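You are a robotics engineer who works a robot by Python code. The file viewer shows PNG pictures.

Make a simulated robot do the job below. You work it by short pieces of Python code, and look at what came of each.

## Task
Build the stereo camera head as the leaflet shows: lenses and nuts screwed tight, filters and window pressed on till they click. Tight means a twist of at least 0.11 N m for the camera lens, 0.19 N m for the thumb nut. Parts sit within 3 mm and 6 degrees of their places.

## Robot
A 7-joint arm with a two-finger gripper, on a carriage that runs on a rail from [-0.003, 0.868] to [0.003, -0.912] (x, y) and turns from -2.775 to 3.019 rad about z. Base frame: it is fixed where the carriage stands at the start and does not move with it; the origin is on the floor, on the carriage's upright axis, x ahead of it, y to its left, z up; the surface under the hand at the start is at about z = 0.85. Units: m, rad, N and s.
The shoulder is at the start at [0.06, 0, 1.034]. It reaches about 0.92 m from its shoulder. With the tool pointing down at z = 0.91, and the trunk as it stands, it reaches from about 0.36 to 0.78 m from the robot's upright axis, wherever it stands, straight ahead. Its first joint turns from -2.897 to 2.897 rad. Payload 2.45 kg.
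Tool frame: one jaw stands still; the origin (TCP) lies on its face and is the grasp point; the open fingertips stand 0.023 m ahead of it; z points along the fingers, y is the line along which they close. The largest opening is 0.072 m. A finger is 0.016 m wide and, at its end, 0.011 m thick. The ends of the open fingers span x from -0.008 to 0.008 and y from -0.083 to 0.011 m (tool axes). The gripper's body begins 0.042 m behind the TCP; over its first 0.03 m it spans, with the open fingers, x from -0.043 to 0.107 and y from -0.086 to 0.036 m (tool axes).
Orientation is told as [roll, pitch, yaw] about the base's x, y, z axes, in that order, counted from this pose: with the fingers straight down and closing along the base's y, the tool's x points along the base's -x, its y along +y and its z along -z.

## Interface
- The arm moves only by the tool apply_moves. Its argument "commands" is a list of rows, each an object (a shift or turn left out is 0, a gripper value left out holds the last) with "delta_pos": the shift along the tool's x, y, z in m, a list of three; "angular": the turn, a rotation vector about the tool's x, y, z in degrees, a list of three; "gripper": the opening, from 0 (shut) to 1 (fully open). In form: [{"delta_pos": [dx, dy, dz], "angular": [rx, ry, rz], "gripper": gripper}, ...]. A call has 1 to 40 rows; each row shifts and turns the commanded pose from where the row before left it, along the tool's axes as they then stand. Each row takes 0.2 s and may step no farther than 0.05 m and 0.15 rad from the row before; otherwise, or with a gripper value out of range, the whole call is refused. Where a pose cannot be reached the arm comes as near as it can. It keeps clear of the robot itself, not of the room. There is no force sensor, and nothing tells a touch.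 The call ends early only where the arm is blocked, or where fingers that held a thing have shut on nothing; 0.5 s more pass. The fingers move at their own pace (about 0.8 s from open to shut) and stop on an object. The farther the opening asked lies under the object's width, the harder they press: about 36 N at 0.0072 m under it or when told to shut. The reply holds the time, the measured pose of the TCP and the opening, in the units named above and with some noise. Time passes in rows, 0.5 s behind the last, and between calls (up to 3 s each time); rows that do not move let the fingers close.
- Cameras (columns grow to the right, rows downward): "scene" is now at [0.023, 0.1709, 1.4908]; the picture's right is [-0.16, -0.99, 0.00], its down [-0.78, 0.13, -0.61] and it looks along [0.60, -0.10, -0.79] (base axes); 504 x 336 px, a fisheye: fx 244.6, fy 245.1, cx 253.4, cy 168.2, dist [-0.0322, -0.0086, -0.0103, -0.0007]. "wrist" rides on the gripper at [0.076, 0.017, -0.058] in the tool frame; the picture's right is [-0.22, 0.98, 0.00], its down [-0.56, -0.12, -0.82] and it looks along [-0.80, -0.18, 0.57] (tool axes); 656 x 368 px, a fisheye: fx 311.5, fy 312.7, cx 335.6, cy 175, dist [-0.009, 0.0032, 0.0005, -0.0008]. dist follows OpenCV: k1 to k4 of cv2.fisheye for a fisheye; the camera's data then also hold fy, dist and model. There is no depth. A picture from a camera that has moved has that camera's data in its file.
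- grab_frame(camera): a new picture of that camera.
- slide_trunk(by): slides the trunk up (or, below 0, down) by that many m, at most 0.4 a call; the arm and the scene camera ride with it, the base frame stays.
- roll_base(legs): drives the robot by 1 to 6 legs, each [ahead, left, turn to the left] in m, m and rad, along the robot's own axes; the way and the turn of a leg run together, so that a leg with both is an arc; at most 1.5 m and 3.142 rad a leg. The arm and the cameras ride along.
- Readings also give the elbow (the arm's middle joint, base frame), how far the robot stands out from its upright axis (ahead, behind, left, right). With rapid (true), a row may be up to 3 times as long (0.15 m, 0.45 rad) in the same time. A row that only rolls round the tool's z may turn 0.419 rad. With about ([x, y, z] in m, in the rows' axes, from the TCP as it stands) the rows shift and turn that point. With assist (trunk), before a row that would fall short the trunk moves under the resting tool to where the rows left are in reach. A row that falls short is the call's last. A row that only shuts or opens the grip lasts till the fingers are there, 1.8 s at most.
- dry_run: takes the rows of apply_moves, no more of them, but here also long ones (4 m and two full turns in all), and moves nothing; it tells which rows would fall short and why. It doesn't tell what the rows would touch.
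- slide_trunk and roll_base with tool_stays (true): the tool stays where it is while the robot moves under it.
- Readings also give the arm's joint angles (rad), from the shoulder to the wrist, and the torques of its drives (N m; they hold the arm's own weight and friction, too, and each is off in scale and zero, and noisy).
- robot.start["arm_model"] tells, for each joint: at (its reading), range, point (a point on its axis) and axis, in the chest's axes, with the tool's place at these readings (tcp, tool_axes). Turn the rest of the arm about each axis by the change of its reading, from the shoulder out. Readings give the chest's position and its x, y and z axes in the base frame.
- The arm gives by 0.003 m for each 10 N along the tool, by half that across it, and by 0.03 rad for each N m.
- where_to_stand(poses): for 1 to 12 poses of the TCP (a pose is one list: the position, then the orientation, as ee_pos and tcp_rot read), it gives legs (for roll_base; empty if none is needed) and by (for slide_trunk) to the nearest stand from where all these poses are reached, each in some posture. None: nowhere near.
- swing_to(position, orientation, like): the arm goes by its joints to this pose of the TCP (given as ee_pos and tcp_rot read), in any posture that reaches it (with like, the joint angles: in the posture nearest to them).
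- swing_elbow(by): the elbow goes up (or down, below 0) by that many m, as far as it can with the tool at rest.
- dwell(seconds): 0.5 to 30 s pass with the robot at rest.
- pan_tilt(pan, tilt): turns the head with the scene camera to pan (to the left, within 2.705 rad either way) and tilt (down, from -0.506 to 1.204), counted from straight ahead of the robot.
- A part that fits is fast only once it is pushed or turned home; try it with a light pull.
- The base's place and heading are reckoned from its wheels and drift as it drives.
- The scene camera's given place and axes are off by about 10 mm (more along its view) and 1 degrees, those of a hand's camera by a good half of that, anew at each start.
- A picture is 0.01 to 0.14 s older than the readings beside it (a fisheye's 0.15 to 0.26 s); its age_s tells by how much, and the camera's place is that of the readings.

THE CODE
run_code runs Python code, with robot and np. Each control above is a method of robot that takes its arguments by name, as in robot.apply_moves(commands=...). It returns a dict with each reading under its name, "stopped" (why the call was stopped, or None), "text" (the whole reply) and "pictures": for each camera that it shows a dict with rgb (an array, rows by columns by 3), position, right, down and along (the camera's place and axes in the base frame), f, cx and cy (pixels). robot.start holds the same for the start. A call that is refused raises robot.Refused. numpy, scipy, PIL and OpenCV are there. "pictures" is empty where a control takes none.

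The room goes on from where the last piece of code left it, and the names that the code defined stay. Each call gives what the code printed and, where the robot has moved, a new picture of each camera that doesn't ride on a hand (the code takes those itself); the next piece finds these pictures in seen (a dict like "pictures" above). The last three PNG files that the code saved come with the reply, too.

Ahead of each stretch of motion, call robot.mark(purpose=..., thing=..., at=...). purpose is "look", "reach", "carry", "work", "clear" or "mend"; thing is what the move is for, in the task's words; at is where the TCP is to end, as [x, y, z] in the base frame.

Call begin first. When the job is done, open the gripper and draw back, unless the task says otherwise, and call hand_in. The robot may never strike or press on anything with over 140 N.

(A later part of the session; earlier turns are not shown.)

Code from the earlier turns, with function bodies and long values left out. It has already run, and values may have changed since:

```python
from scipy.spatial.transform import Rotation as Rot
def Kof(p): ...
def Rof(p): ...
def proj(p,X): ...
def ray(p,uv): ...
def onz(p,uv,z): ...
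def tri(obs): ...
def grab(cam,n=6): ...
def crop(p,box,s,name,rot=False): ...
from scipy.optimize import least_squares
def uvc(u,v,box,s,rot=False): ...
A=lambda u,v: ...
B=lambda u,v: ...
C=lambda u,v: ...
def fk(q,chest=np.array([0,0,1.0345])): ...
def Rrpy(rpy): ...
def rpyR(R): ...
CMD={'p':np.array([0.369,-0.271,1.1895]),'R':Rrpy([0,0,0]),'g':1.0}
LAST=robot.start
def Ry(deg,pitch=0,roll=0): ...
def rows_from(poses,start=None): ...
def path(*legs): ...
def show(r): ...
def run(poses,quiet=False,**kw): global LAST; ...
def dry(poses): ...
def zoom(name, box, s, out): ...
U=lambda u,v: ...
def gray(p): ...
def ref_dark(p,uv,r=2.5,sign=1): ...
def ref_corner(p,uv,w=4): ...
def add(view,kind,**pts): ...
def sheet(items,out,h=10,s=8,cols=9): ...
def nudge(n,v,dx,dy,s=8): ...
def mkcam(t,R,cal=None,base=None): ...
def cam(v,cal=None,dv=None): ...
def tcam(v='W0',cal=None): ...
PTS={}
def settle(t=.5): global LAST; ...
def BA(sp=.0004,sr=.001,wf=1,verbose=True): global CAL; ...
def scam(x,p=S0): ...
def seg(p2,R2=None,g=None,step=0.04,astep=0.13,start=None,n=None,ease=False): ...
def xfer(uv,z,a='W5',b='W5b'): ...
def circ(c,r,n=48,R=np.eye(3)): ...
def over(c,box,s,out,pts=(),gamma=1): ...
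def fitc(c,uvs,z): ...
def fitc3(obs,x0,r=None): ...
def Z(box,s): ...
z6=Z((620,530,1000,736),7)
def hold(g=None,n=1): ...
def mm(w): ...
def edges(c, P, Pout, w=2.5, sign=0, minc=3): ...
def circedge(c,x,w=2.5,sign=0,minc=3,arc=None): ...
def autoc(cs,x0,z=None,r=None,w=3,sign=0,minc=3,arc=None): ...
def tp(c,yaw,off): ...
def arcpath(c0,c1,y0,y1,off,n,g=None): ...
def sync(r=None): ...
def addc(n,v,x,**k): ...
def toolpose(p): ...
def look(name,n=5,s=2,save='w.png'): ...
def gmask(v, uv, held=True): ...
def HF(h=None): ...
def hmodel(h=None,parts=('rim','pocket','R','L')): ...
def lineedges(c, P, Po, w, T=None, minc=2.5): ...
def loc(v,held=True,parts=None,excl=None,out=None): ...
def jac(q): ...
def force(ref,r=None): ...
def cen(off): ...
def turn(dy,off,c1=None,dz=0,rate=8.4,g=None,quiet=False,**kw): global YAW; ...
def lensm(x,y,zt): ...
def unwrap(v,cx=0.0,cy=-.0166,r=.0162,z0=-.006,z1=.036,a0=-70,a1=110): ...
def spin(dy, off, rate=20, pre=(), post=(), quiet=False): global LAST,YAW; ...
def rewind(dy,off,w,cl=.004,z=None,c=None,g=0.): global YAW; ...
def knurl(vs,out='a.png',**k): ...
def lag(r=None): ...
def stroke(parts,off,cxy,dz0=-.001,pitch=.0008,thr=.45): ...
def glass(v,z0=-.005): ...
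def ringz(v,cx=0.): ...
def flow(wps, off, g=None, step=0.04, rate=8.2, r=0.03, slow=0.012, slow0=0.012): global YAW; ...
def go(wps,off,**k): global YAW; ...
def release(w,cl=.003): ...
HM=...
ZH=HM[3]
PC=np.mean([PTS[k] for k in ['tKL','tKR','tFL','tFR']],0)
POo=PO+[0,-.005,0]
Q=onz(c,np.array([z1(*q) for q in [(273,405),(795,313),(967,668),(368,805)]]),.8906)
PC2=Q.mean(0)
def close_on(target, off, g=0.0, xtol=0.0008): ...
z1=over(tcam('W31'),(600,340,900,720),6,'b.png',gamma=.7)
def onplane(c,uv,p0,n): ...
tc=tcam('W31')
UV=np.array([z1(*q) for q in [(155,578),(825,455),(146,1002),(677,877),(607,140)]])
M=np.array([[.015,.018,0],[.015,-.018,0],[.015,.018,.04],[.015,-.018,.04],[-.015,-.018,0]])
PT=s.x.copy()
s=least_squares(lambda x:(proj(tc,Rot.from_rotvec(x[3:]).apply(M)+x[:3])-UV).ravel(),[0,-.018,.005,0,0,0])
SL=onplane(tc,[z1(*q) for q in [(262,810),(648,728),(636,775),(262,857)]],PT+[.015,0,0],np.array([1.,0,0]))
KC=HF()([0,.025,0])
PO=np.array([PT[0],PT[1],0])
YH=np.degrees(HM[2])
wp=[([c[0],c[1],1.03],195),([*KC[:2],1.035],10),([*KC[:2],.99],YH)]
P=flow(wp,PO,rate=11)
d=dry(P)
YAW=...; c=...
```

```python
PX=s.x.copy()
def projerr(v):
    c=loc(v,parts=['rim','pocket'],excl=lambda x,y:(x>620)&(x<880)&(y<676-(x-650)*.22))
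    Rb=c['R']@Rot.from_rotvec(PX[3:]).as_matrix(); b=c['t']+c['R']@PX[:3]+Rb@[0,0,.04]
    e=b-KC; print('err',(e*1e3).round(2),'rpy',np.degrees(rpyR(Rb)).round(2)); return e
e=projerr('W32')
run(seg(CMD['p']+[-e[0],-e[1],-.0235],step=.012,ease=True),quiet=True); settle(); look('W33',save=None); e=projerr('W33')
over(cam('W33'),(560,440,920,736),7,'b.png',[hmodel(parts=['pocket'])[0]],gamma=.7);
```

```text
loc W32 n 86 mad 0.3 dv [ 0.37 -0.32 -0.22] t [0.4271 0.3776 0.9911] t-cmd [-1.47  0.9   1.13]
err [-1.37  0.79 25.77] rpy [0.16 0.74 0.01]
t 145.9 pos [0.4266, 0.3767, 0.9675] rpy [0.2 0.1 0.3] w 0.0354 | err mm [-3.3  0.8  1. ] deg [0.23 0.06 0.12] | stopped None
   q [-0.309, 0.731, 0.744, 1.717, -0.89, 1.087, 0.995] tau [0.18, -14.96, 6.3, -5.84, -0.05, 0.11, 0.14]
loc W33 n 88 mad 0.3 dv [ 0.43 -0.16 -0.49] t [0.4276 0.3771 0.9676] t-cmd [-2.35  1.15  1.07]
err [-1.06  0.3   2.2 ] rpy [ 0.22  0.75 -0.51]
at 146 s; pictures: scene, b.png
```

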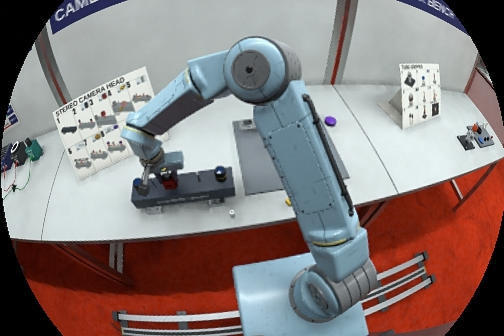

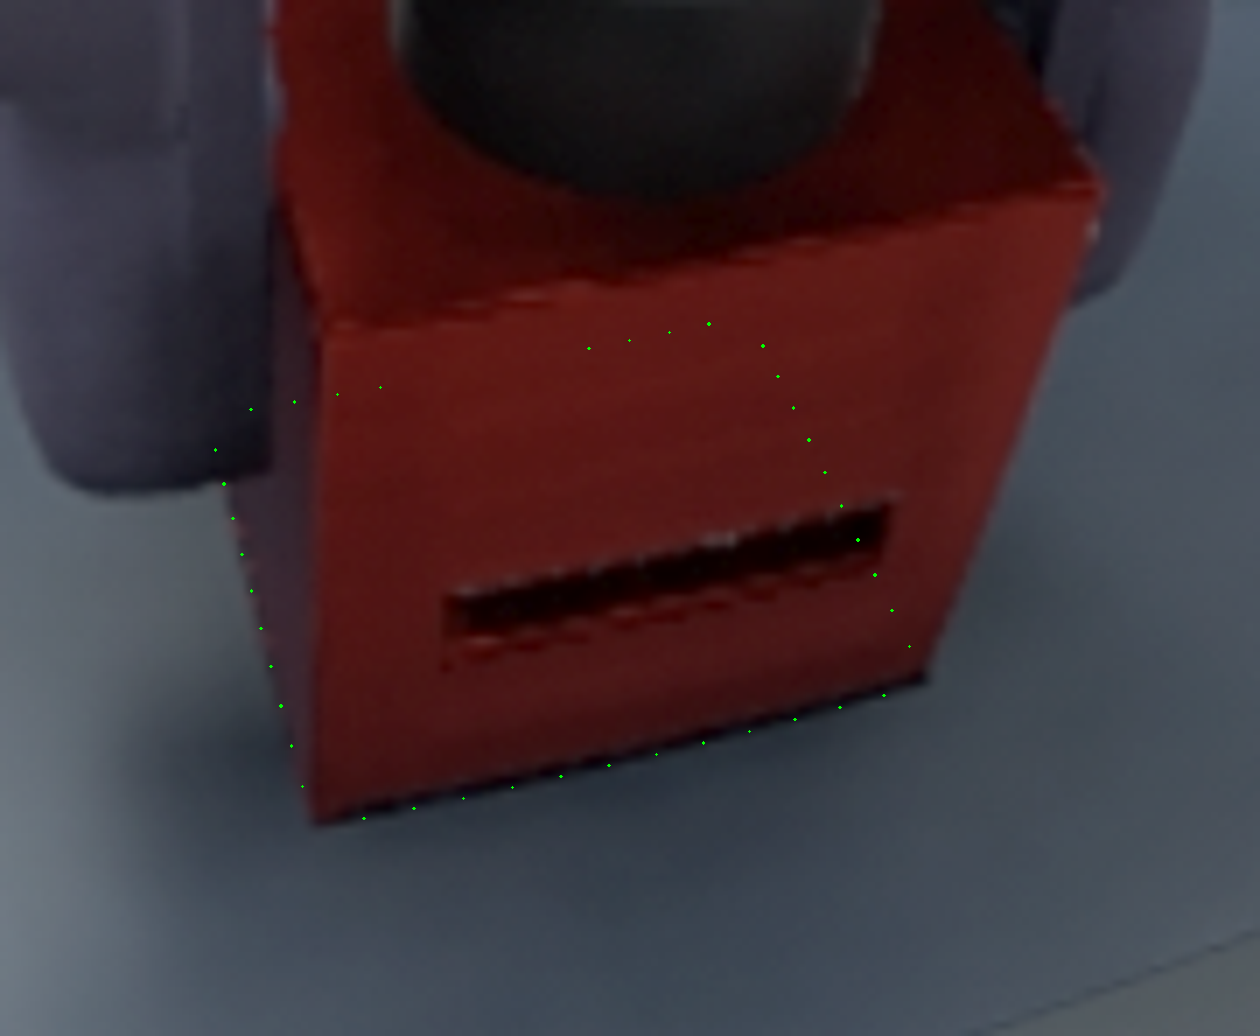

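```python
REF=LAST; c=cen(PO); YAW+=.4
run([(*tp(c+[.0011,-.0001,0],YAW,PO),None),(*tp(c+[.0012,-.0001,-.002],YAW,PO),None),(*tp(c+[.0012,-.0001,-.004],YAW,PO),None),(*tp(c+[.0012,-.0001,-.0065],YAW,PO),None)]); print('F',force(REF))
if LAST['ee_pos'][2]-CMD['p'][2]<.003:
    run(seg(CMD['p']+[0,0,-.0085],step=.003)); print('F',force(REF))
settle(); look('W34',save=None); e=projerr('W34')
over(cam('W34'),(560,440,920,736),7,'b.png',[hmodel(parts=['pocket'])[0]],gamma=.7);
c5=cam('W5b'); zq=Z((60,470,400,660),8); print('floor',onplane(c5,[zq(900,422),zq(1113,435)],HF()([HM[7],0,0]),np.array([1.,0,0]))[:,2]-ZH)
```

```text
t 146.9 pos [0.429, 0.3767, 0.9642] rpy [ 0.1 -0.2  0.9] w 0.0354 | err mm [-2.   0.9  4.2] deg [ 0.12 -0.23  0.29] | stopped None
   q [-0.312, 0.74, 0.737, 1.717, -0.895, 1.079, 0.991] tau [0.27, -12.33, 4.82, -4.89, -0.27, -0.3, 0.11]
F [ 2.   1.4 -7. ]
t 147.4 pos [0.429, 0.3767, 0.9642] rpy [ 0.1 -0.1  0.9] w 0.0354 | err mm [-2.   0.9  4.2] deg [ 0.12 -0.11  0.29] | stopped None
   q [-0.312, 0.74, 0.737, 1.716, -0.895, 1.08, 0.99] tau [0.29, -13.22, 5.17, -4.7, -0.18, -0.28, 0.05]
loc W34 n 90 mad 0.3 dv [ 0.18 -0.14 -0.51] t [0.4294 0.3766 0.9637] t-cmd [-1.6   0.83  3.73]
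err [ 1.05 -0.22 -1.6 ] rpy [0.11 0.62 0.04]
floor [-0.01149514 -0.0117549 ]
at 147 s; pictures: scene, b.png
```

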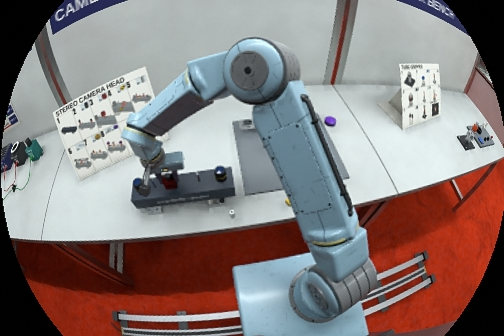

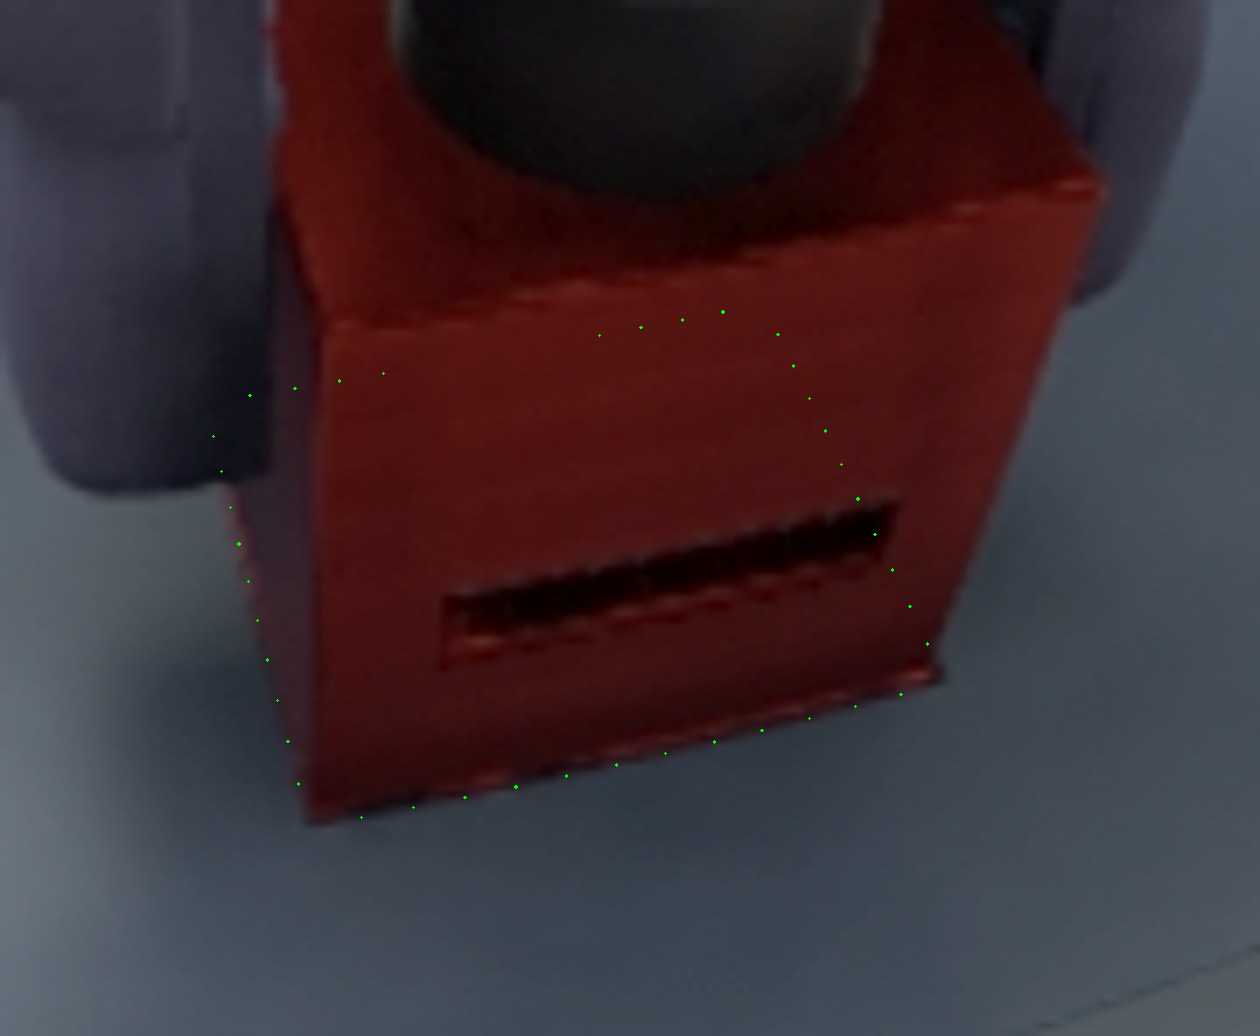

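```python
p=CMD['p'].copy(); R=CMD['R']
run([(p+[-.0006,0,.0024],R,None),(p+[-.0013,0,.0022],R,None),(p+[-.0013,0,0],R,None),(p+[-.0013,0,-.001],R,None)]); print('F',force(REF))
if LAST['ee_pos'][2]-CMD['p'][2]<.003:
    run(seg(CMD['p']+[0,0,-.010],step=.003)); print('F',force(REF))
settle(); look('W35',save=None); e=projerr('W35')
over(cam('W35'),(560,440,920,736),7,'b.png',[hmodel(parts=['pocket'])[0]],gamma=.7);
```

```text
t 148.3 pos [0.4282, 0.3766, 0.9628] rpy [ 0.2 -0.5  0.8] w 0.0354 | err mm [-1.5  0.8  3.8] deg [ 0.18 -0.46  0.24] | stopped None
   q [-0.314, 0.737, 0.735, 1.723, -0.897, 1.072, 0.998] tau [-1.44, -12.27, 5.36, -3.43, 0.34, 0.05, 0.16]
F [-1.9  0.9 -7.5]
t 148.8 pos [0.4286, 0.3765, 0.9598] rpy [ 0.  -0.1  0.7] w 0.0354 | err mm [-1.1  0.7  0.8] deg [ 0.   -0.11  0.12] | stopped None
   q [-0.316, 0.742, 0.731, 1.723, -0.897, 1.072, 1.0] tau [-2.02, -14.75, 7.93, -4.92, 0.5, -0.01, 0.09]
loc W35 n 95 mad 0.33 dv [0.42 0.35 0.33] t [0.429  0.3772 0.9599] t-cmd [-0.66  1.35  0.93]
err [ 0.65  0.24 -5.38] rpy [ 0.03  0.61 -0.08]
at 149 s; pictures: scene, b.png
```

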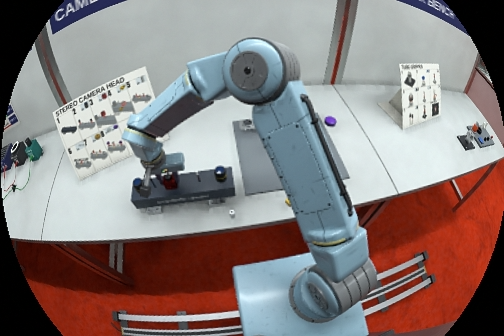

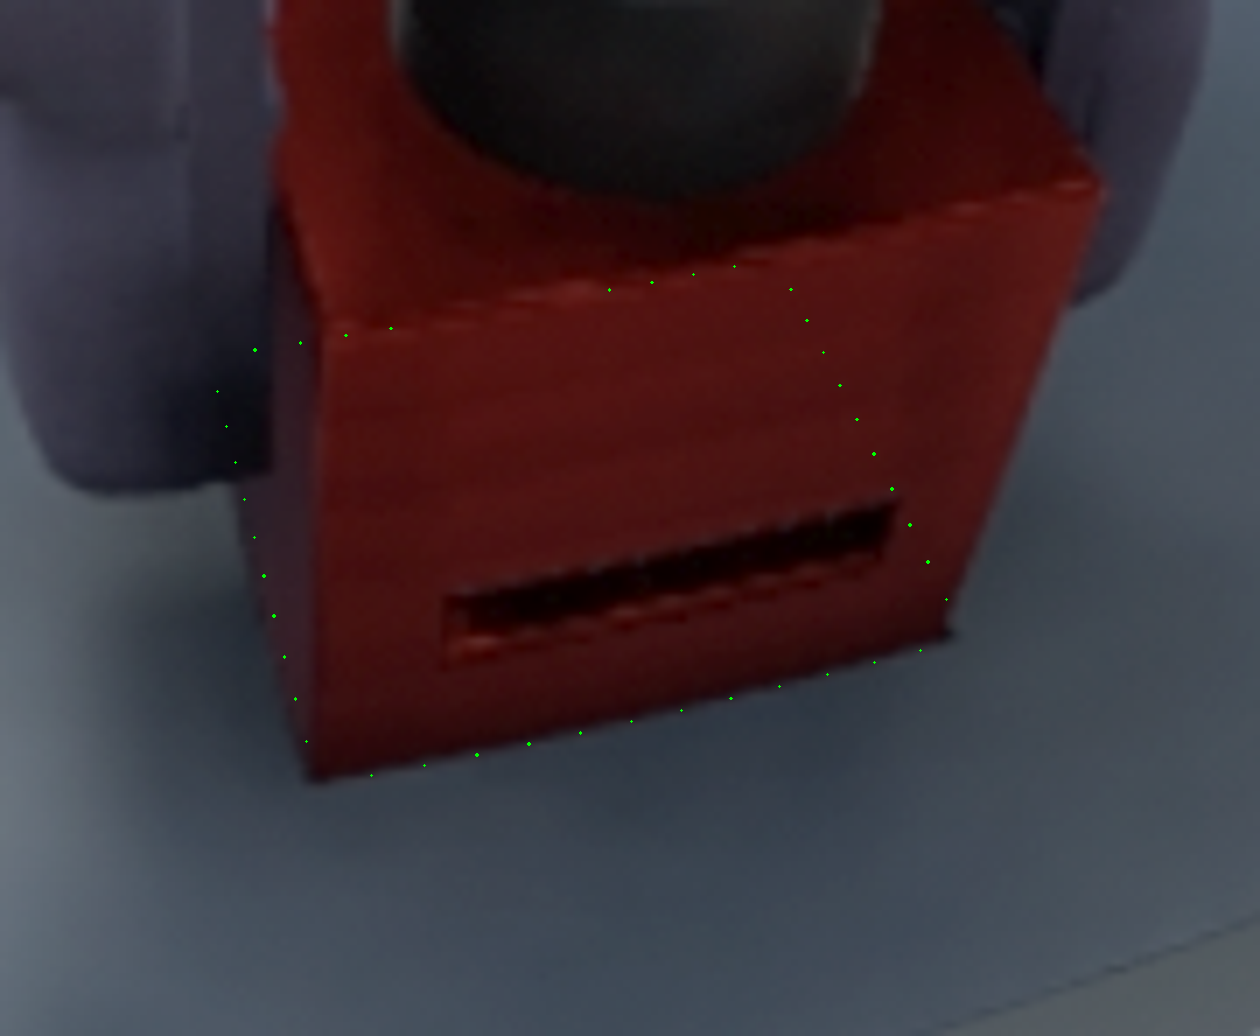

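```python
robot.mark(purpose='work',thing='projector',at=(CMD['p']+[0,0,-.007]).tolist())
run(seg(CMD['p']+[0,0,-.012],step=.003)); print('F',force(REF))
settle(); look('W36',save=None); 
def projerr(v):
    c=loc(v,parts=['rim'],excl=lambda x,y:(x>620)&(x<880)&(y<676-(x-650)*.22))
    Rb=c['R']@Rot.from_rotvec(PX[3:]).as_matrix(); b=c['t']+c['R']@PX[:3]+Rb@[0,0,.04]
    e=b-KC; print('err',(e*1e3).round(2),'rpy',np.degrees(rpyR(Rb)).round(2)); return e
e=projerr('W36')
over(cam('W36'),(560,440,920,736),6,'b.png',[hmodel(parts=['pocket'])[0]],gamma=.7);
za=over(cam('W10'),(925,500,1135,680),10,'a.png',gamma=.7); zc_=over(cam('W21'),(375,228,505,335),14,'c.png',gamma=.7)
```

```text
t 149.9 pos [0.4275, 0.3765, 0.9536] rpy [-0.2 -0.1  0.7] w 0.0354 | err mm [-2.2  0.7  6.6] deg [-0.23 -0.06  0.18] | stopped None
   q [-0.312, 0.761, 0.742, 1.721, -0.922, 1.073, 1.019] tau [-2.49, -10.46, 6.11, -2.29, 0.51, -0.55, 0.12]
F [ -2.5   4.8 -12.6]
t 150.4 pos [0.4275, 0.3765, 0.9536] rpy [-0.2 -0.1  0.7] w 0.0354 | err mm [-2.2  0.7  6.6] deg [-0.23 -0.06  0.18] | stopped None
   q [-0.312, 0.761, 0.744, 1.721, -0.922, 1.073, 1.019] tau [-2.22, -9.81, 6.27, -2.07, 0.64, -0.55, 0.13]
loc W36 n 101 mad 0.37 dv [ 0.57 -0.14  0.31] t [0.4289 0.377  0.9536] t-cmd [-0.82  1.19  6.56]
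err [  0.38  -0.08 -11.69] rpy [-0.16  0.73 -0.13]
at 150 s; pictures: scene, b.png, a.png, c.png
```

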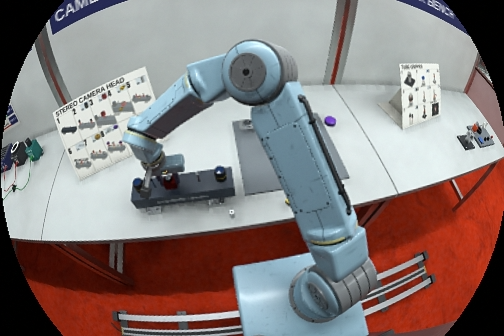

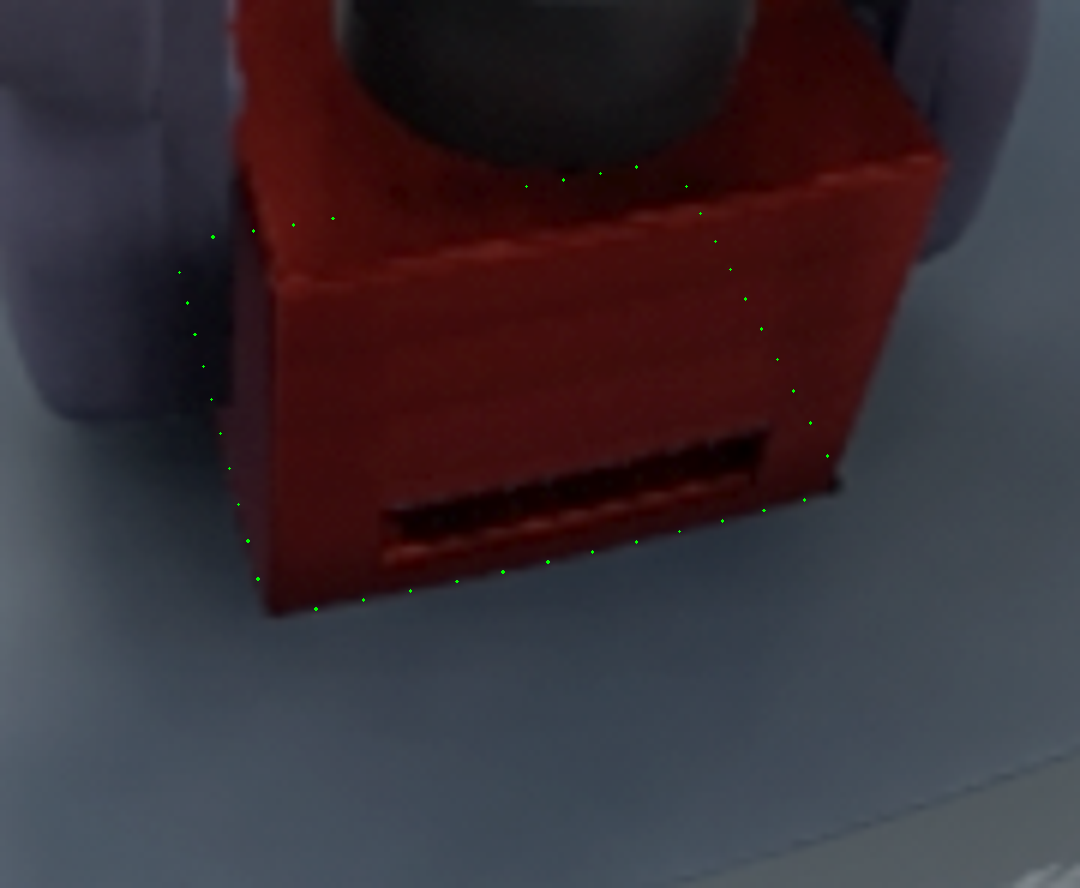

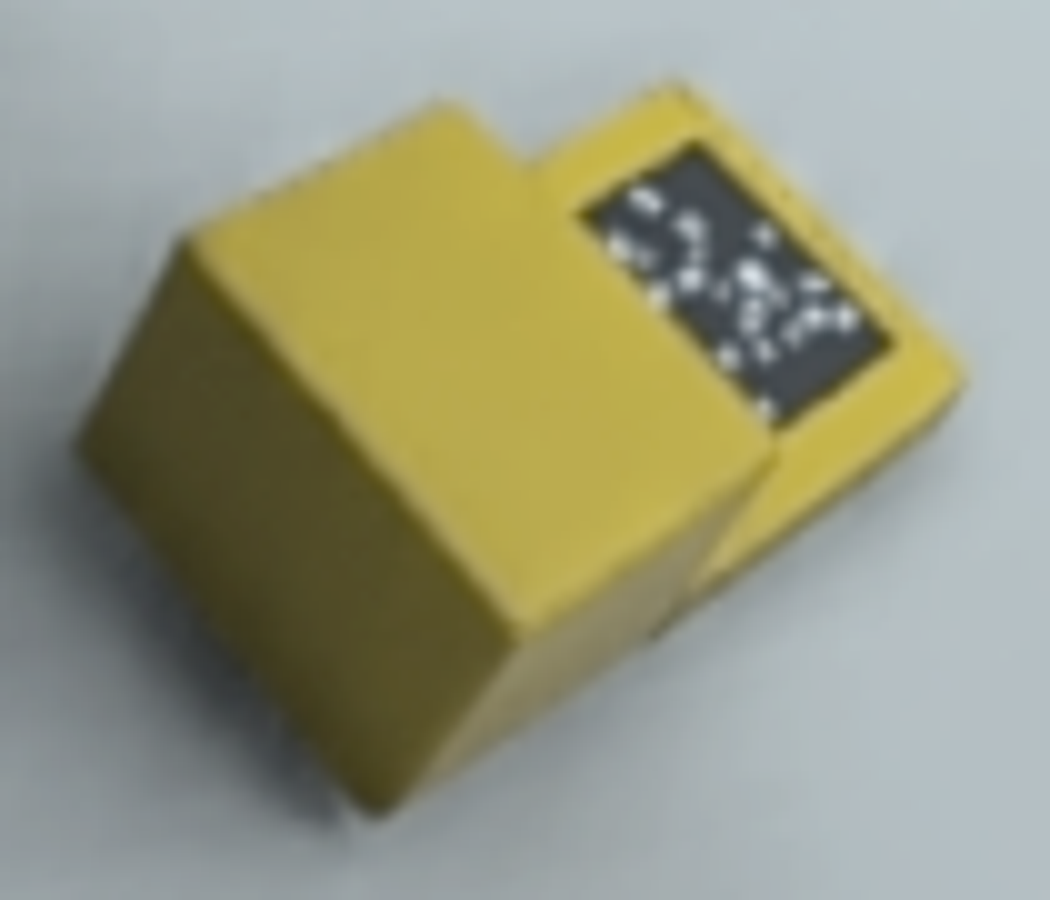

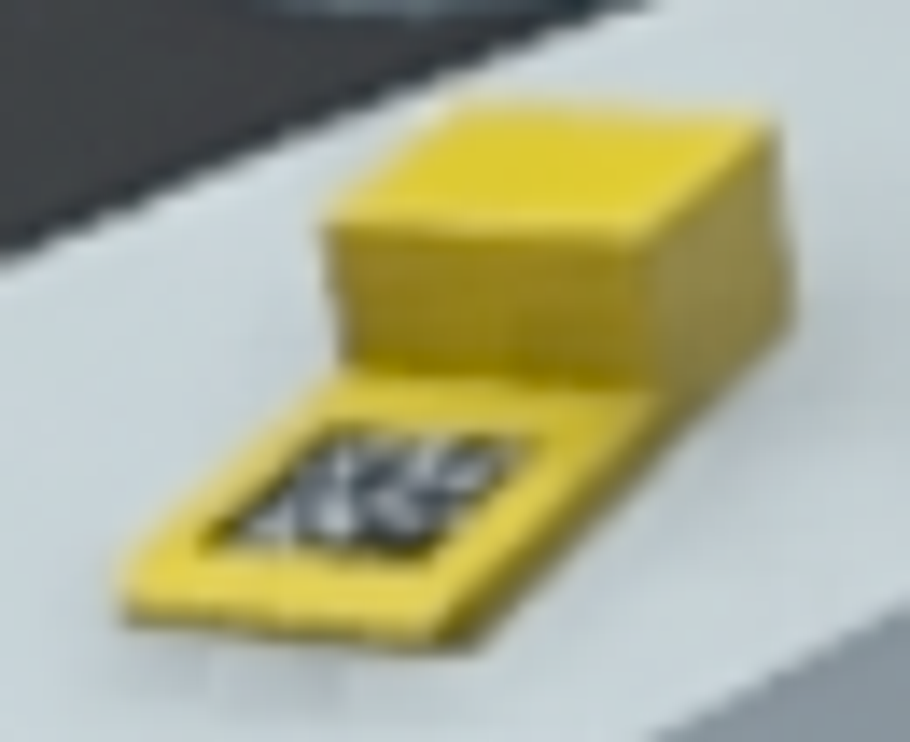

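```python
YO={'W10':dict(tNL=za(188,235),tFL=za(448,97),tFR=za(778,445),tNR=za(518,635),bNL=za(72,452),bNR=za(375,828),gL=za(675,75),gR=za(968,378),qL=za(697,138),qR=za(895,345)),
'W21':dict(tFR=zc_(323,222),tFL=zc_(645,238),tNL=zc_(778,118),tNR=zc_(465,103),gR=zc_(113,595),gL=zc_(440,625),qR=zc_(195,550),qL=zc_(425,565),bNL=zc_(797,330)),
'W6':dict(tNL=z6(843,335),tFL=z6(968,220),tFR=z6(1150,362),tNR=z6(1040,495),gL=z6(1080,135),gR=z6(1255,262),bNL=z6(800,420),bNR=z6(990,575),qL=z6(1095,172),qR=z6(1215,260))}
YP={}
for n in YO['W10']:
    X,res=tri([(cam(v),YO[v][n]) for v in YO if n in YO[v]]); YP[n]=X; print(n,X.round(4),[round(float(np.linalg.norm(r)),1) for r in res])
YC=np.mean([YP[k] for k in ['tNL','tFL','tFR','tNR']],0); d=(YP['gL']+YP['gR'])/2-(YP['tNL']+YP['tNR'])/2; YY=np.degrees(np.arctan2(d[1],d[0])); print(YC,YY)
for n in YP: print(n,(Rot.from_euler('z',-YY,degrees=True).apply(YP[n]-YC)*1e3).round(1))
```

```text
tNL [0.3567 0.0272 0.8634] [1.2, 0.9, 0.5]
tFL [0.3639 0.0118 0.8632] [0.1, 0.8, 1.0]
tFR [0.3451 0.003  0.8631] [1.1, 0.4, 0.3]
tNR [0.3375 0.0185 0.8633] [1.0, 0.6, 0.4]
bNL [0.3568 0.0271 0.8498] [0.9, 0.5, 0.4]
bNR [0.3381 0.0169 0.8483] [0.1, 0.1]
gL [ 0.3748 -0.0112  0.8527] [0.4, 0.2, 0.2]
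gR [ 0.3554 -0.0202  0.8525] [0.5, 0.4, 0.4]
qL [ 0.3698 -0.0092  0.8538] [0.4, 0.7, 0.5]
qR [ 0.3568 -0.0155  0.8536] [0.4, 0.5, 0.4]
[0.35077617 0.01514222 0.86322204] -64.90578065331056
tNL [-8.4 10.5  0.1]
tFL [ 8.5 10.4 -0.1]
tFR [  8.6 -10.3  -0.2]
tNR [ -8.7 -10.6   0.1]
bNL [ -8.2  10.5 -13.4]
bNR [ -7.  -10.7 -14.9]
gL [ 34.   10.6 -10.5]
gR [ 34.  -10.7 -10.7]
qL [30.1  6.9 -9.4]
qR [30.3 -7.5 -9.7]
at 150 s; pictures: none, as the robot has not moved
```

```python
SO_=np.array([-.0025,-.011,0]); SOo=SO_+[0,-.005,0]
robot.mark(purpose='clear',thing='projector',at=[*CMD['p'][:2],1.02])
run(seg(CMD['p']+[0,0,.005])+[(CMD['p']+[0,0,.005],CMD['R'],mm(43)),(CMD['p']+[0,.003,.006],CMD['R'],None)],quiet=True)
robot.mark(purpose='reach',thing='yellow slide',at=tp([*YC[:2],.875],YY,SO_)[0].tolist())
c=cen(SOo); wp=[([c[0],c[1],1.025],YAW),([.36,.16,1.0],-45),([*YC[:2],.96],YY),([*YC[:2],.91],YY)]
P=flow(wp,SOo); P=[(p,R,mm(33) if i>5 else None) for i,(p,R,_) in enumerate(P)]
d=dry(P+seg(P[-1][0]+[0,0,-.035],start=P[-1]))
if 'every row' in d['text']:
    run(P,quiet=True); YAW=YY; settle(); look('W37'); c=cam('W37')
    z1=over(c,(560,400,920,700),7,'b.png',[np.array(list(YP.values()))],gamma=.7)
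```

```text
every row is in reach
t 155.2 pos [0.3643, 0.0254, 0.911] rpy [ -0.1  -0.1 -64.5] w 0.0331 | err mm [0.1 1.2 1. ] deg [-0.1   0.08  0.45] | stopped None
   q [0.222, 0.405, 0.361, 2.503, -0.595, 0.34, 1.644] tau [0.02, -9.7, 1.67, -2.82, -0.02, 0.17, 0.19]
at 155 s; pictures: scene, w.png, b.png
```

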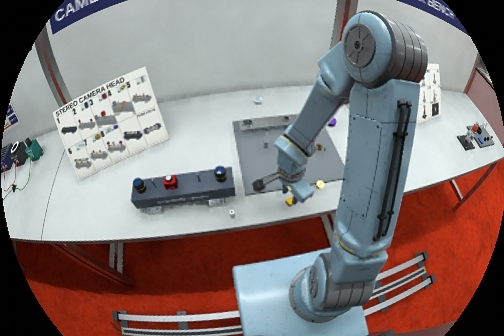

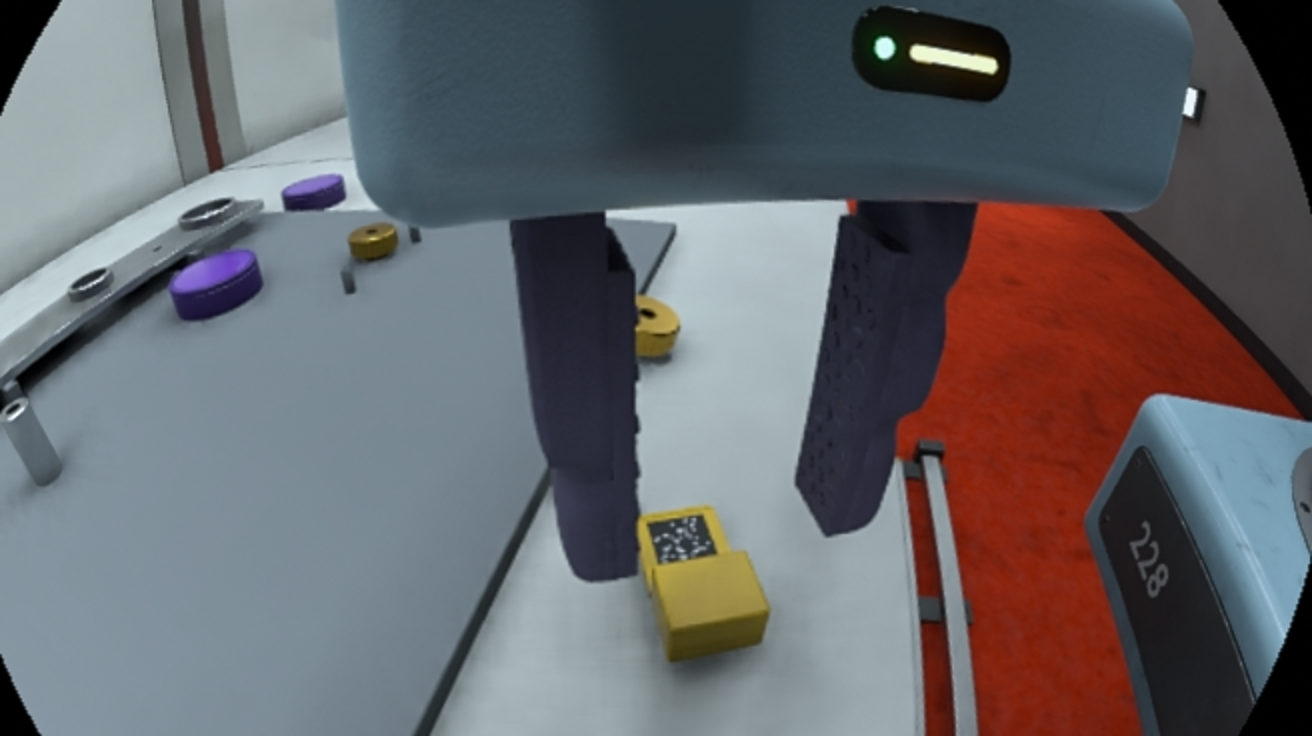

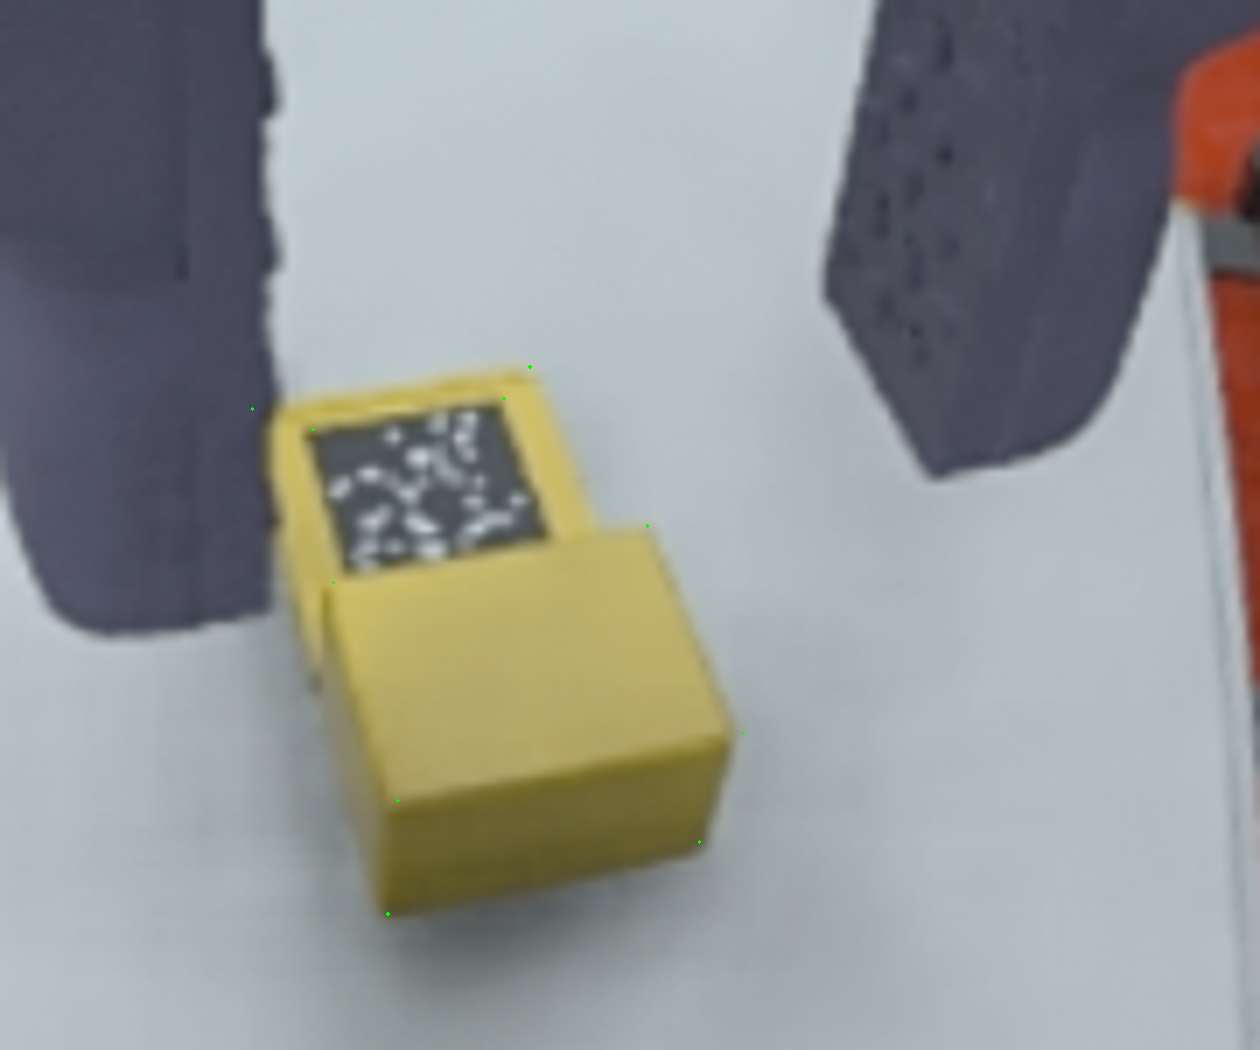

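```python
YO['W37']=dict(qL=z1(303,432),qR=z1(501,403),tNL=z1(392,803),tNR=z1(738,733),tFR=z1(648,528),tFL=z1(328,583),bNL=z1(384,920),bNR=z1(706,850))
run(seg(CMD['p']+[0,-.0005,-.035],step=.013,ease=True))
close_on([*YC[:2],.8752],SO_); settle(); look('W38')
z1=over(tcam('W38'),(590,400,850,640),9,'b.png',gamma=.7)
```

```text
t 156.4 pos [0.3648, 0.0245, 0.8755] rpy [ -0.1  -0.1 -64.3] w 0.0331 | err mm [0.6 0.8 0.5] deg [-0.1   0.08  0.56] | stopped None
   q [0.073, 0.503, 0.185, 2.517, -0.654, 0.185, 1.77] tau [-0.32, -10.62, 1.38, -1.54, 0.07, 0.11, 0.23]
shift [-0.  -5.7  0.3]
t 157.3 pos [0.3573, 0.0229, 0.8759] rpy [ -0.1  -0.1 -64.5] w 0.021 | err mm [-1.8  1.6  1.2] deg [-0.1   0.08  0.45] | stopped None
   q [0.066, 0.496, 0.168, 2.538, -0.656, 0.164, 1.775] tau [0.17, -9.63, 1.69, -2.08, -0.01, 0.13, 0.13]
t 157.8 pos [0.3573, 0.0229, 0.8759] rpy [ -0.1  -0.1 -64.5] w 0.021 | err mm [-1.8  1.6  1.2] deg [-0.1   0.08  0.45] | stopped None
   q [0.066, 0.496, 0.168, 2.538, -0.654, 0.164, 1.775] tau [0.12, -10.53, 0.96, -2.09, -0.1, 0.08, 0.12]
at 158 s; pictures: scene, w.png, b.png
```

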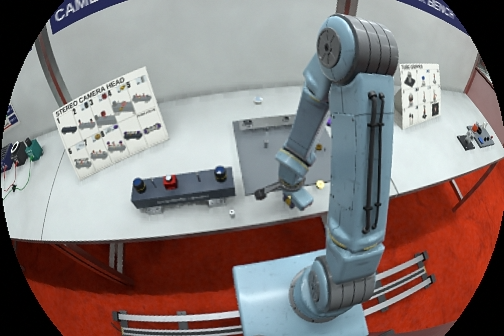

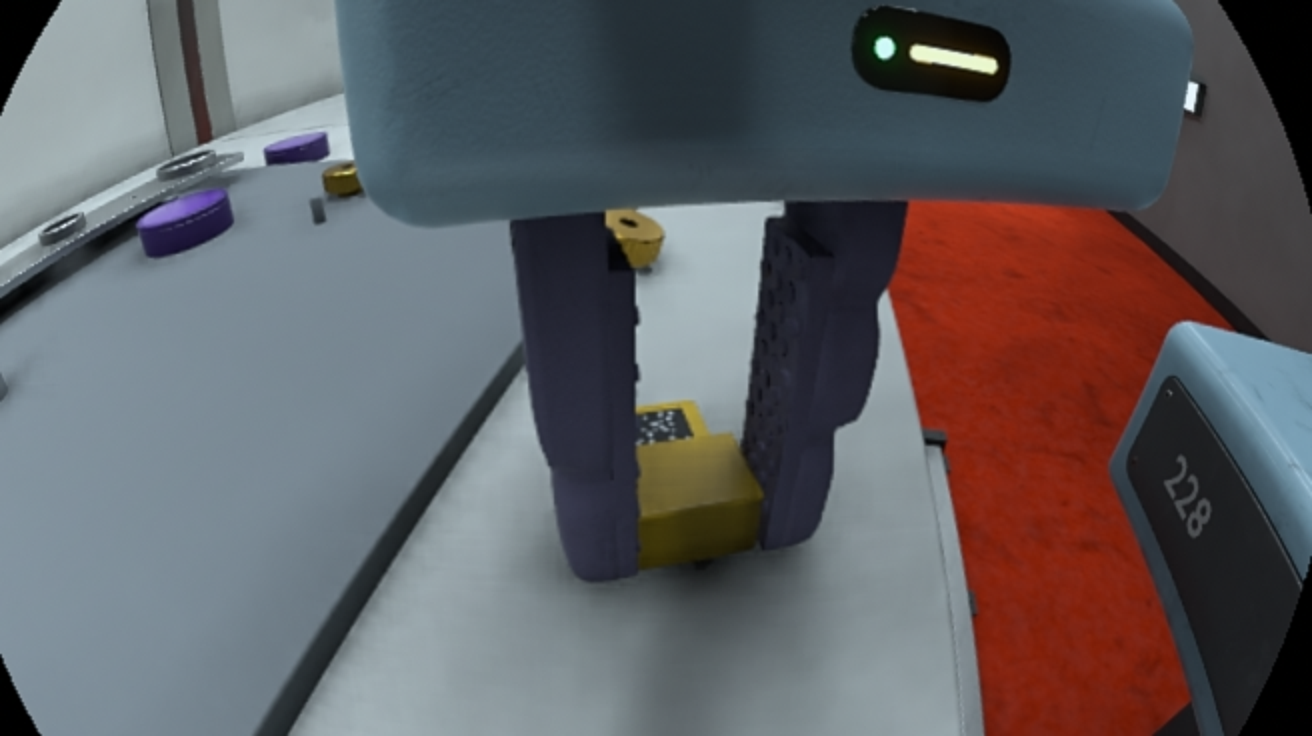

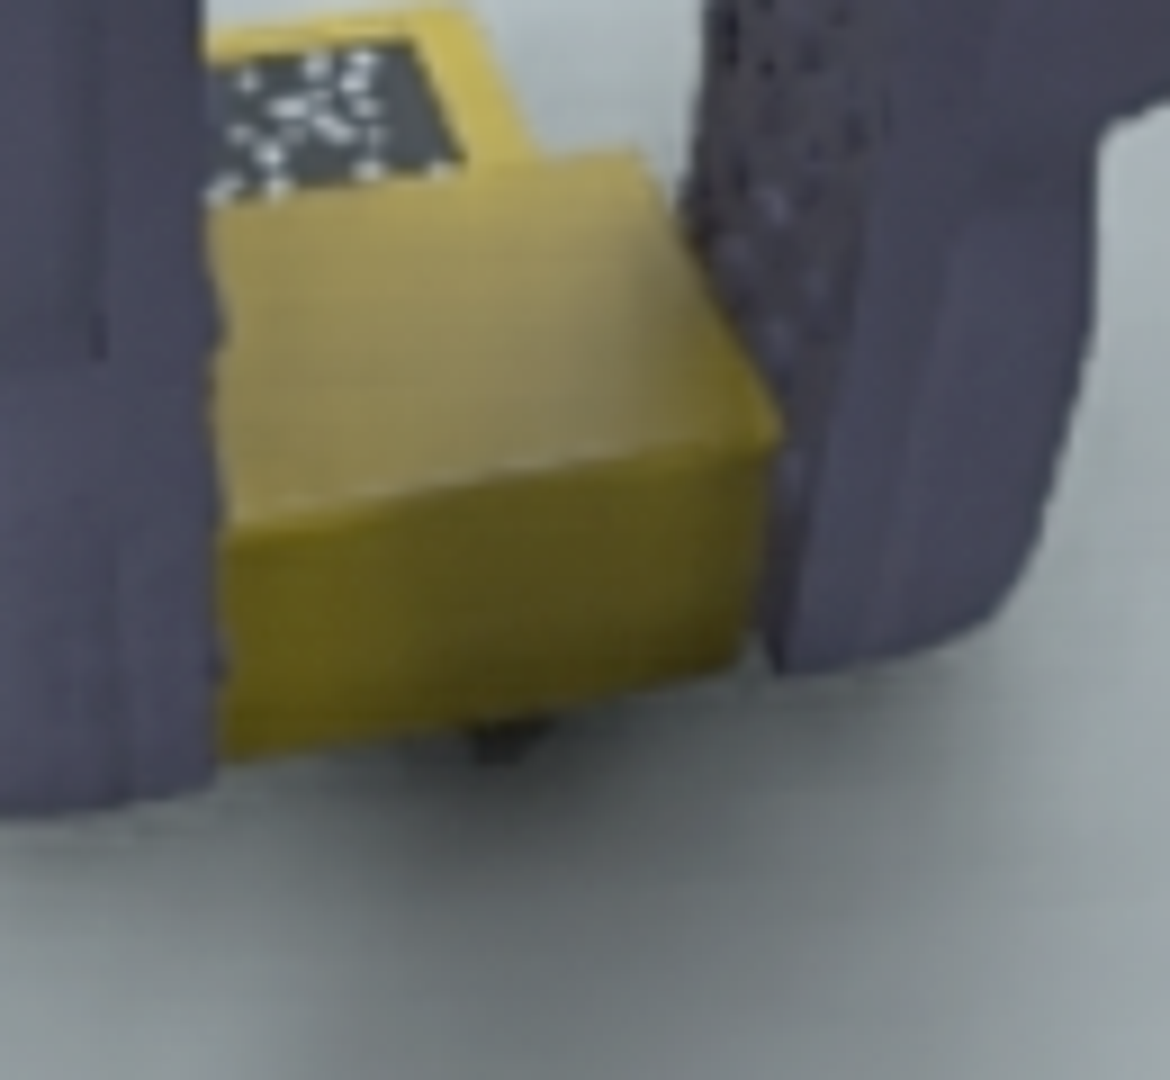

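```python
for n in YO['W10']:
    X,res=tri([(cam(v),YO[v][n]) for v in YO if n in YO[v]]); YP[n]=X
YC=np.mean([YP[k] for k in ['tNL','tFL','tFR','tNR']],0); d=(YP['qL']+YP['qR'])/2-(YP['tNL']+YP['tNR'])/2; YY2=np.degrees(np.arctan2(d[1],d[0]))
YM={n:Ry(YY2).T@(YP[n]-YC) for n in YP}; print(YY2,YC,{n:(YM[n]*1e3).round(1).tolist() for n in YM})
ob=dict(qR=z1(413,40),tFR=z1(638,150),tNR=z1(783,437),bNR=z1(752,668),gR=z1(468,0)); tc=tcam('W38')
s=least_squares(lambda x:np.concatenate([proj(tc,YM[n]+x)-ob[n] for n in ob]+[[(x[1]+.0113)*4e3]]),[0,-.011,.012]); print(s.x,s.fun.round(1)); YT=s.x.copy(); print('z by height',cam('W38')['t'][2]-YC[2])
TIP=YT+[-.034,0,.0117]; print('tip',TIP)
SLOT=HF()([-.015,.025,.0049])
off=np.array([TIP[0],TIP[1],0]); robot.mark(purpose='carry',thing='yellow slide',at=tp(SLOT+[-.004,0,TIP[2]],YH,off)[0].tolist())
c=cen(off); e=SLOT+[-.012,0,TIP[2]+.004]
wp=[([c[0],c[1],.96],YAW+8),([.365,.22,.99],-10),([e[0]-.012,e[1],.975],YH+.3),(e,YH+.3)]
P=flow(wp,off); d=dry(P)
if 'every row' in d['text']:
    run(P,quiet=True); YAW=YH+.3; settle(); look('W39')
    c=loc('W39',parts=['rim'],excl=lambda x,y:(x>560)&(x<880)&(y<600))
    z1=over(c,(560,260,860,600),7,'b.png',gamma=.7)
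```

```text
-65.19595998299474 [0.35086629 0.01513119 0.86317126] {'tNL': [8.4, 10.5, -0.1], 'tFL': [-8.5, 10.5, 0.1], 'tFR': [-8.5, -10.3, 0.1], 'tNR': [8.6, -10.7, -0.1], 'bNL': [8.4, 10.5, 13.4], 'bNR': [7.7, -10.9, 14.1], 'gL': [-33.9, 10.7, 10.5], 'gR': [-34.0, -10.7, 10.7], 'qL': [-30.1, 7.2, 9.5], 'qR': [-30.2, -7.4, 9.7]}
[-0.00345606 -0.01129792  0.01215521] [-0.6  0.2  0.2 -0.3 -1.2  0.2  0.9  0.1  0.9 -0.2  0. ]
z by height 0.012652787473461657
tip [-0.03745606 -0.01129792  0.02385521]
every row is in reach
t 161.6 pos [0.3628, 0.3701, 0.952] rpy [0.1 0.1 0.8] w 0.021 | err mm [-1.9  0.9  0.2] deg [0.11 0.12 0.33] | stopped None
   q [-0.342, 0.675, 0.764, 1.911, -0.883, 0.949, 1.185] tau [0.43, -13.41, 6.2, -4.95, -0.06, 0.13, 0.11]
loc W39 n 108 mad 0.12 dv [ 0.13 -0.02  0.04] t [0.3631 0.3703 0.9524] t-cmd [-1.63  1.07  0.58]
at 162 s; pictures: scene, w.png, b.png
```

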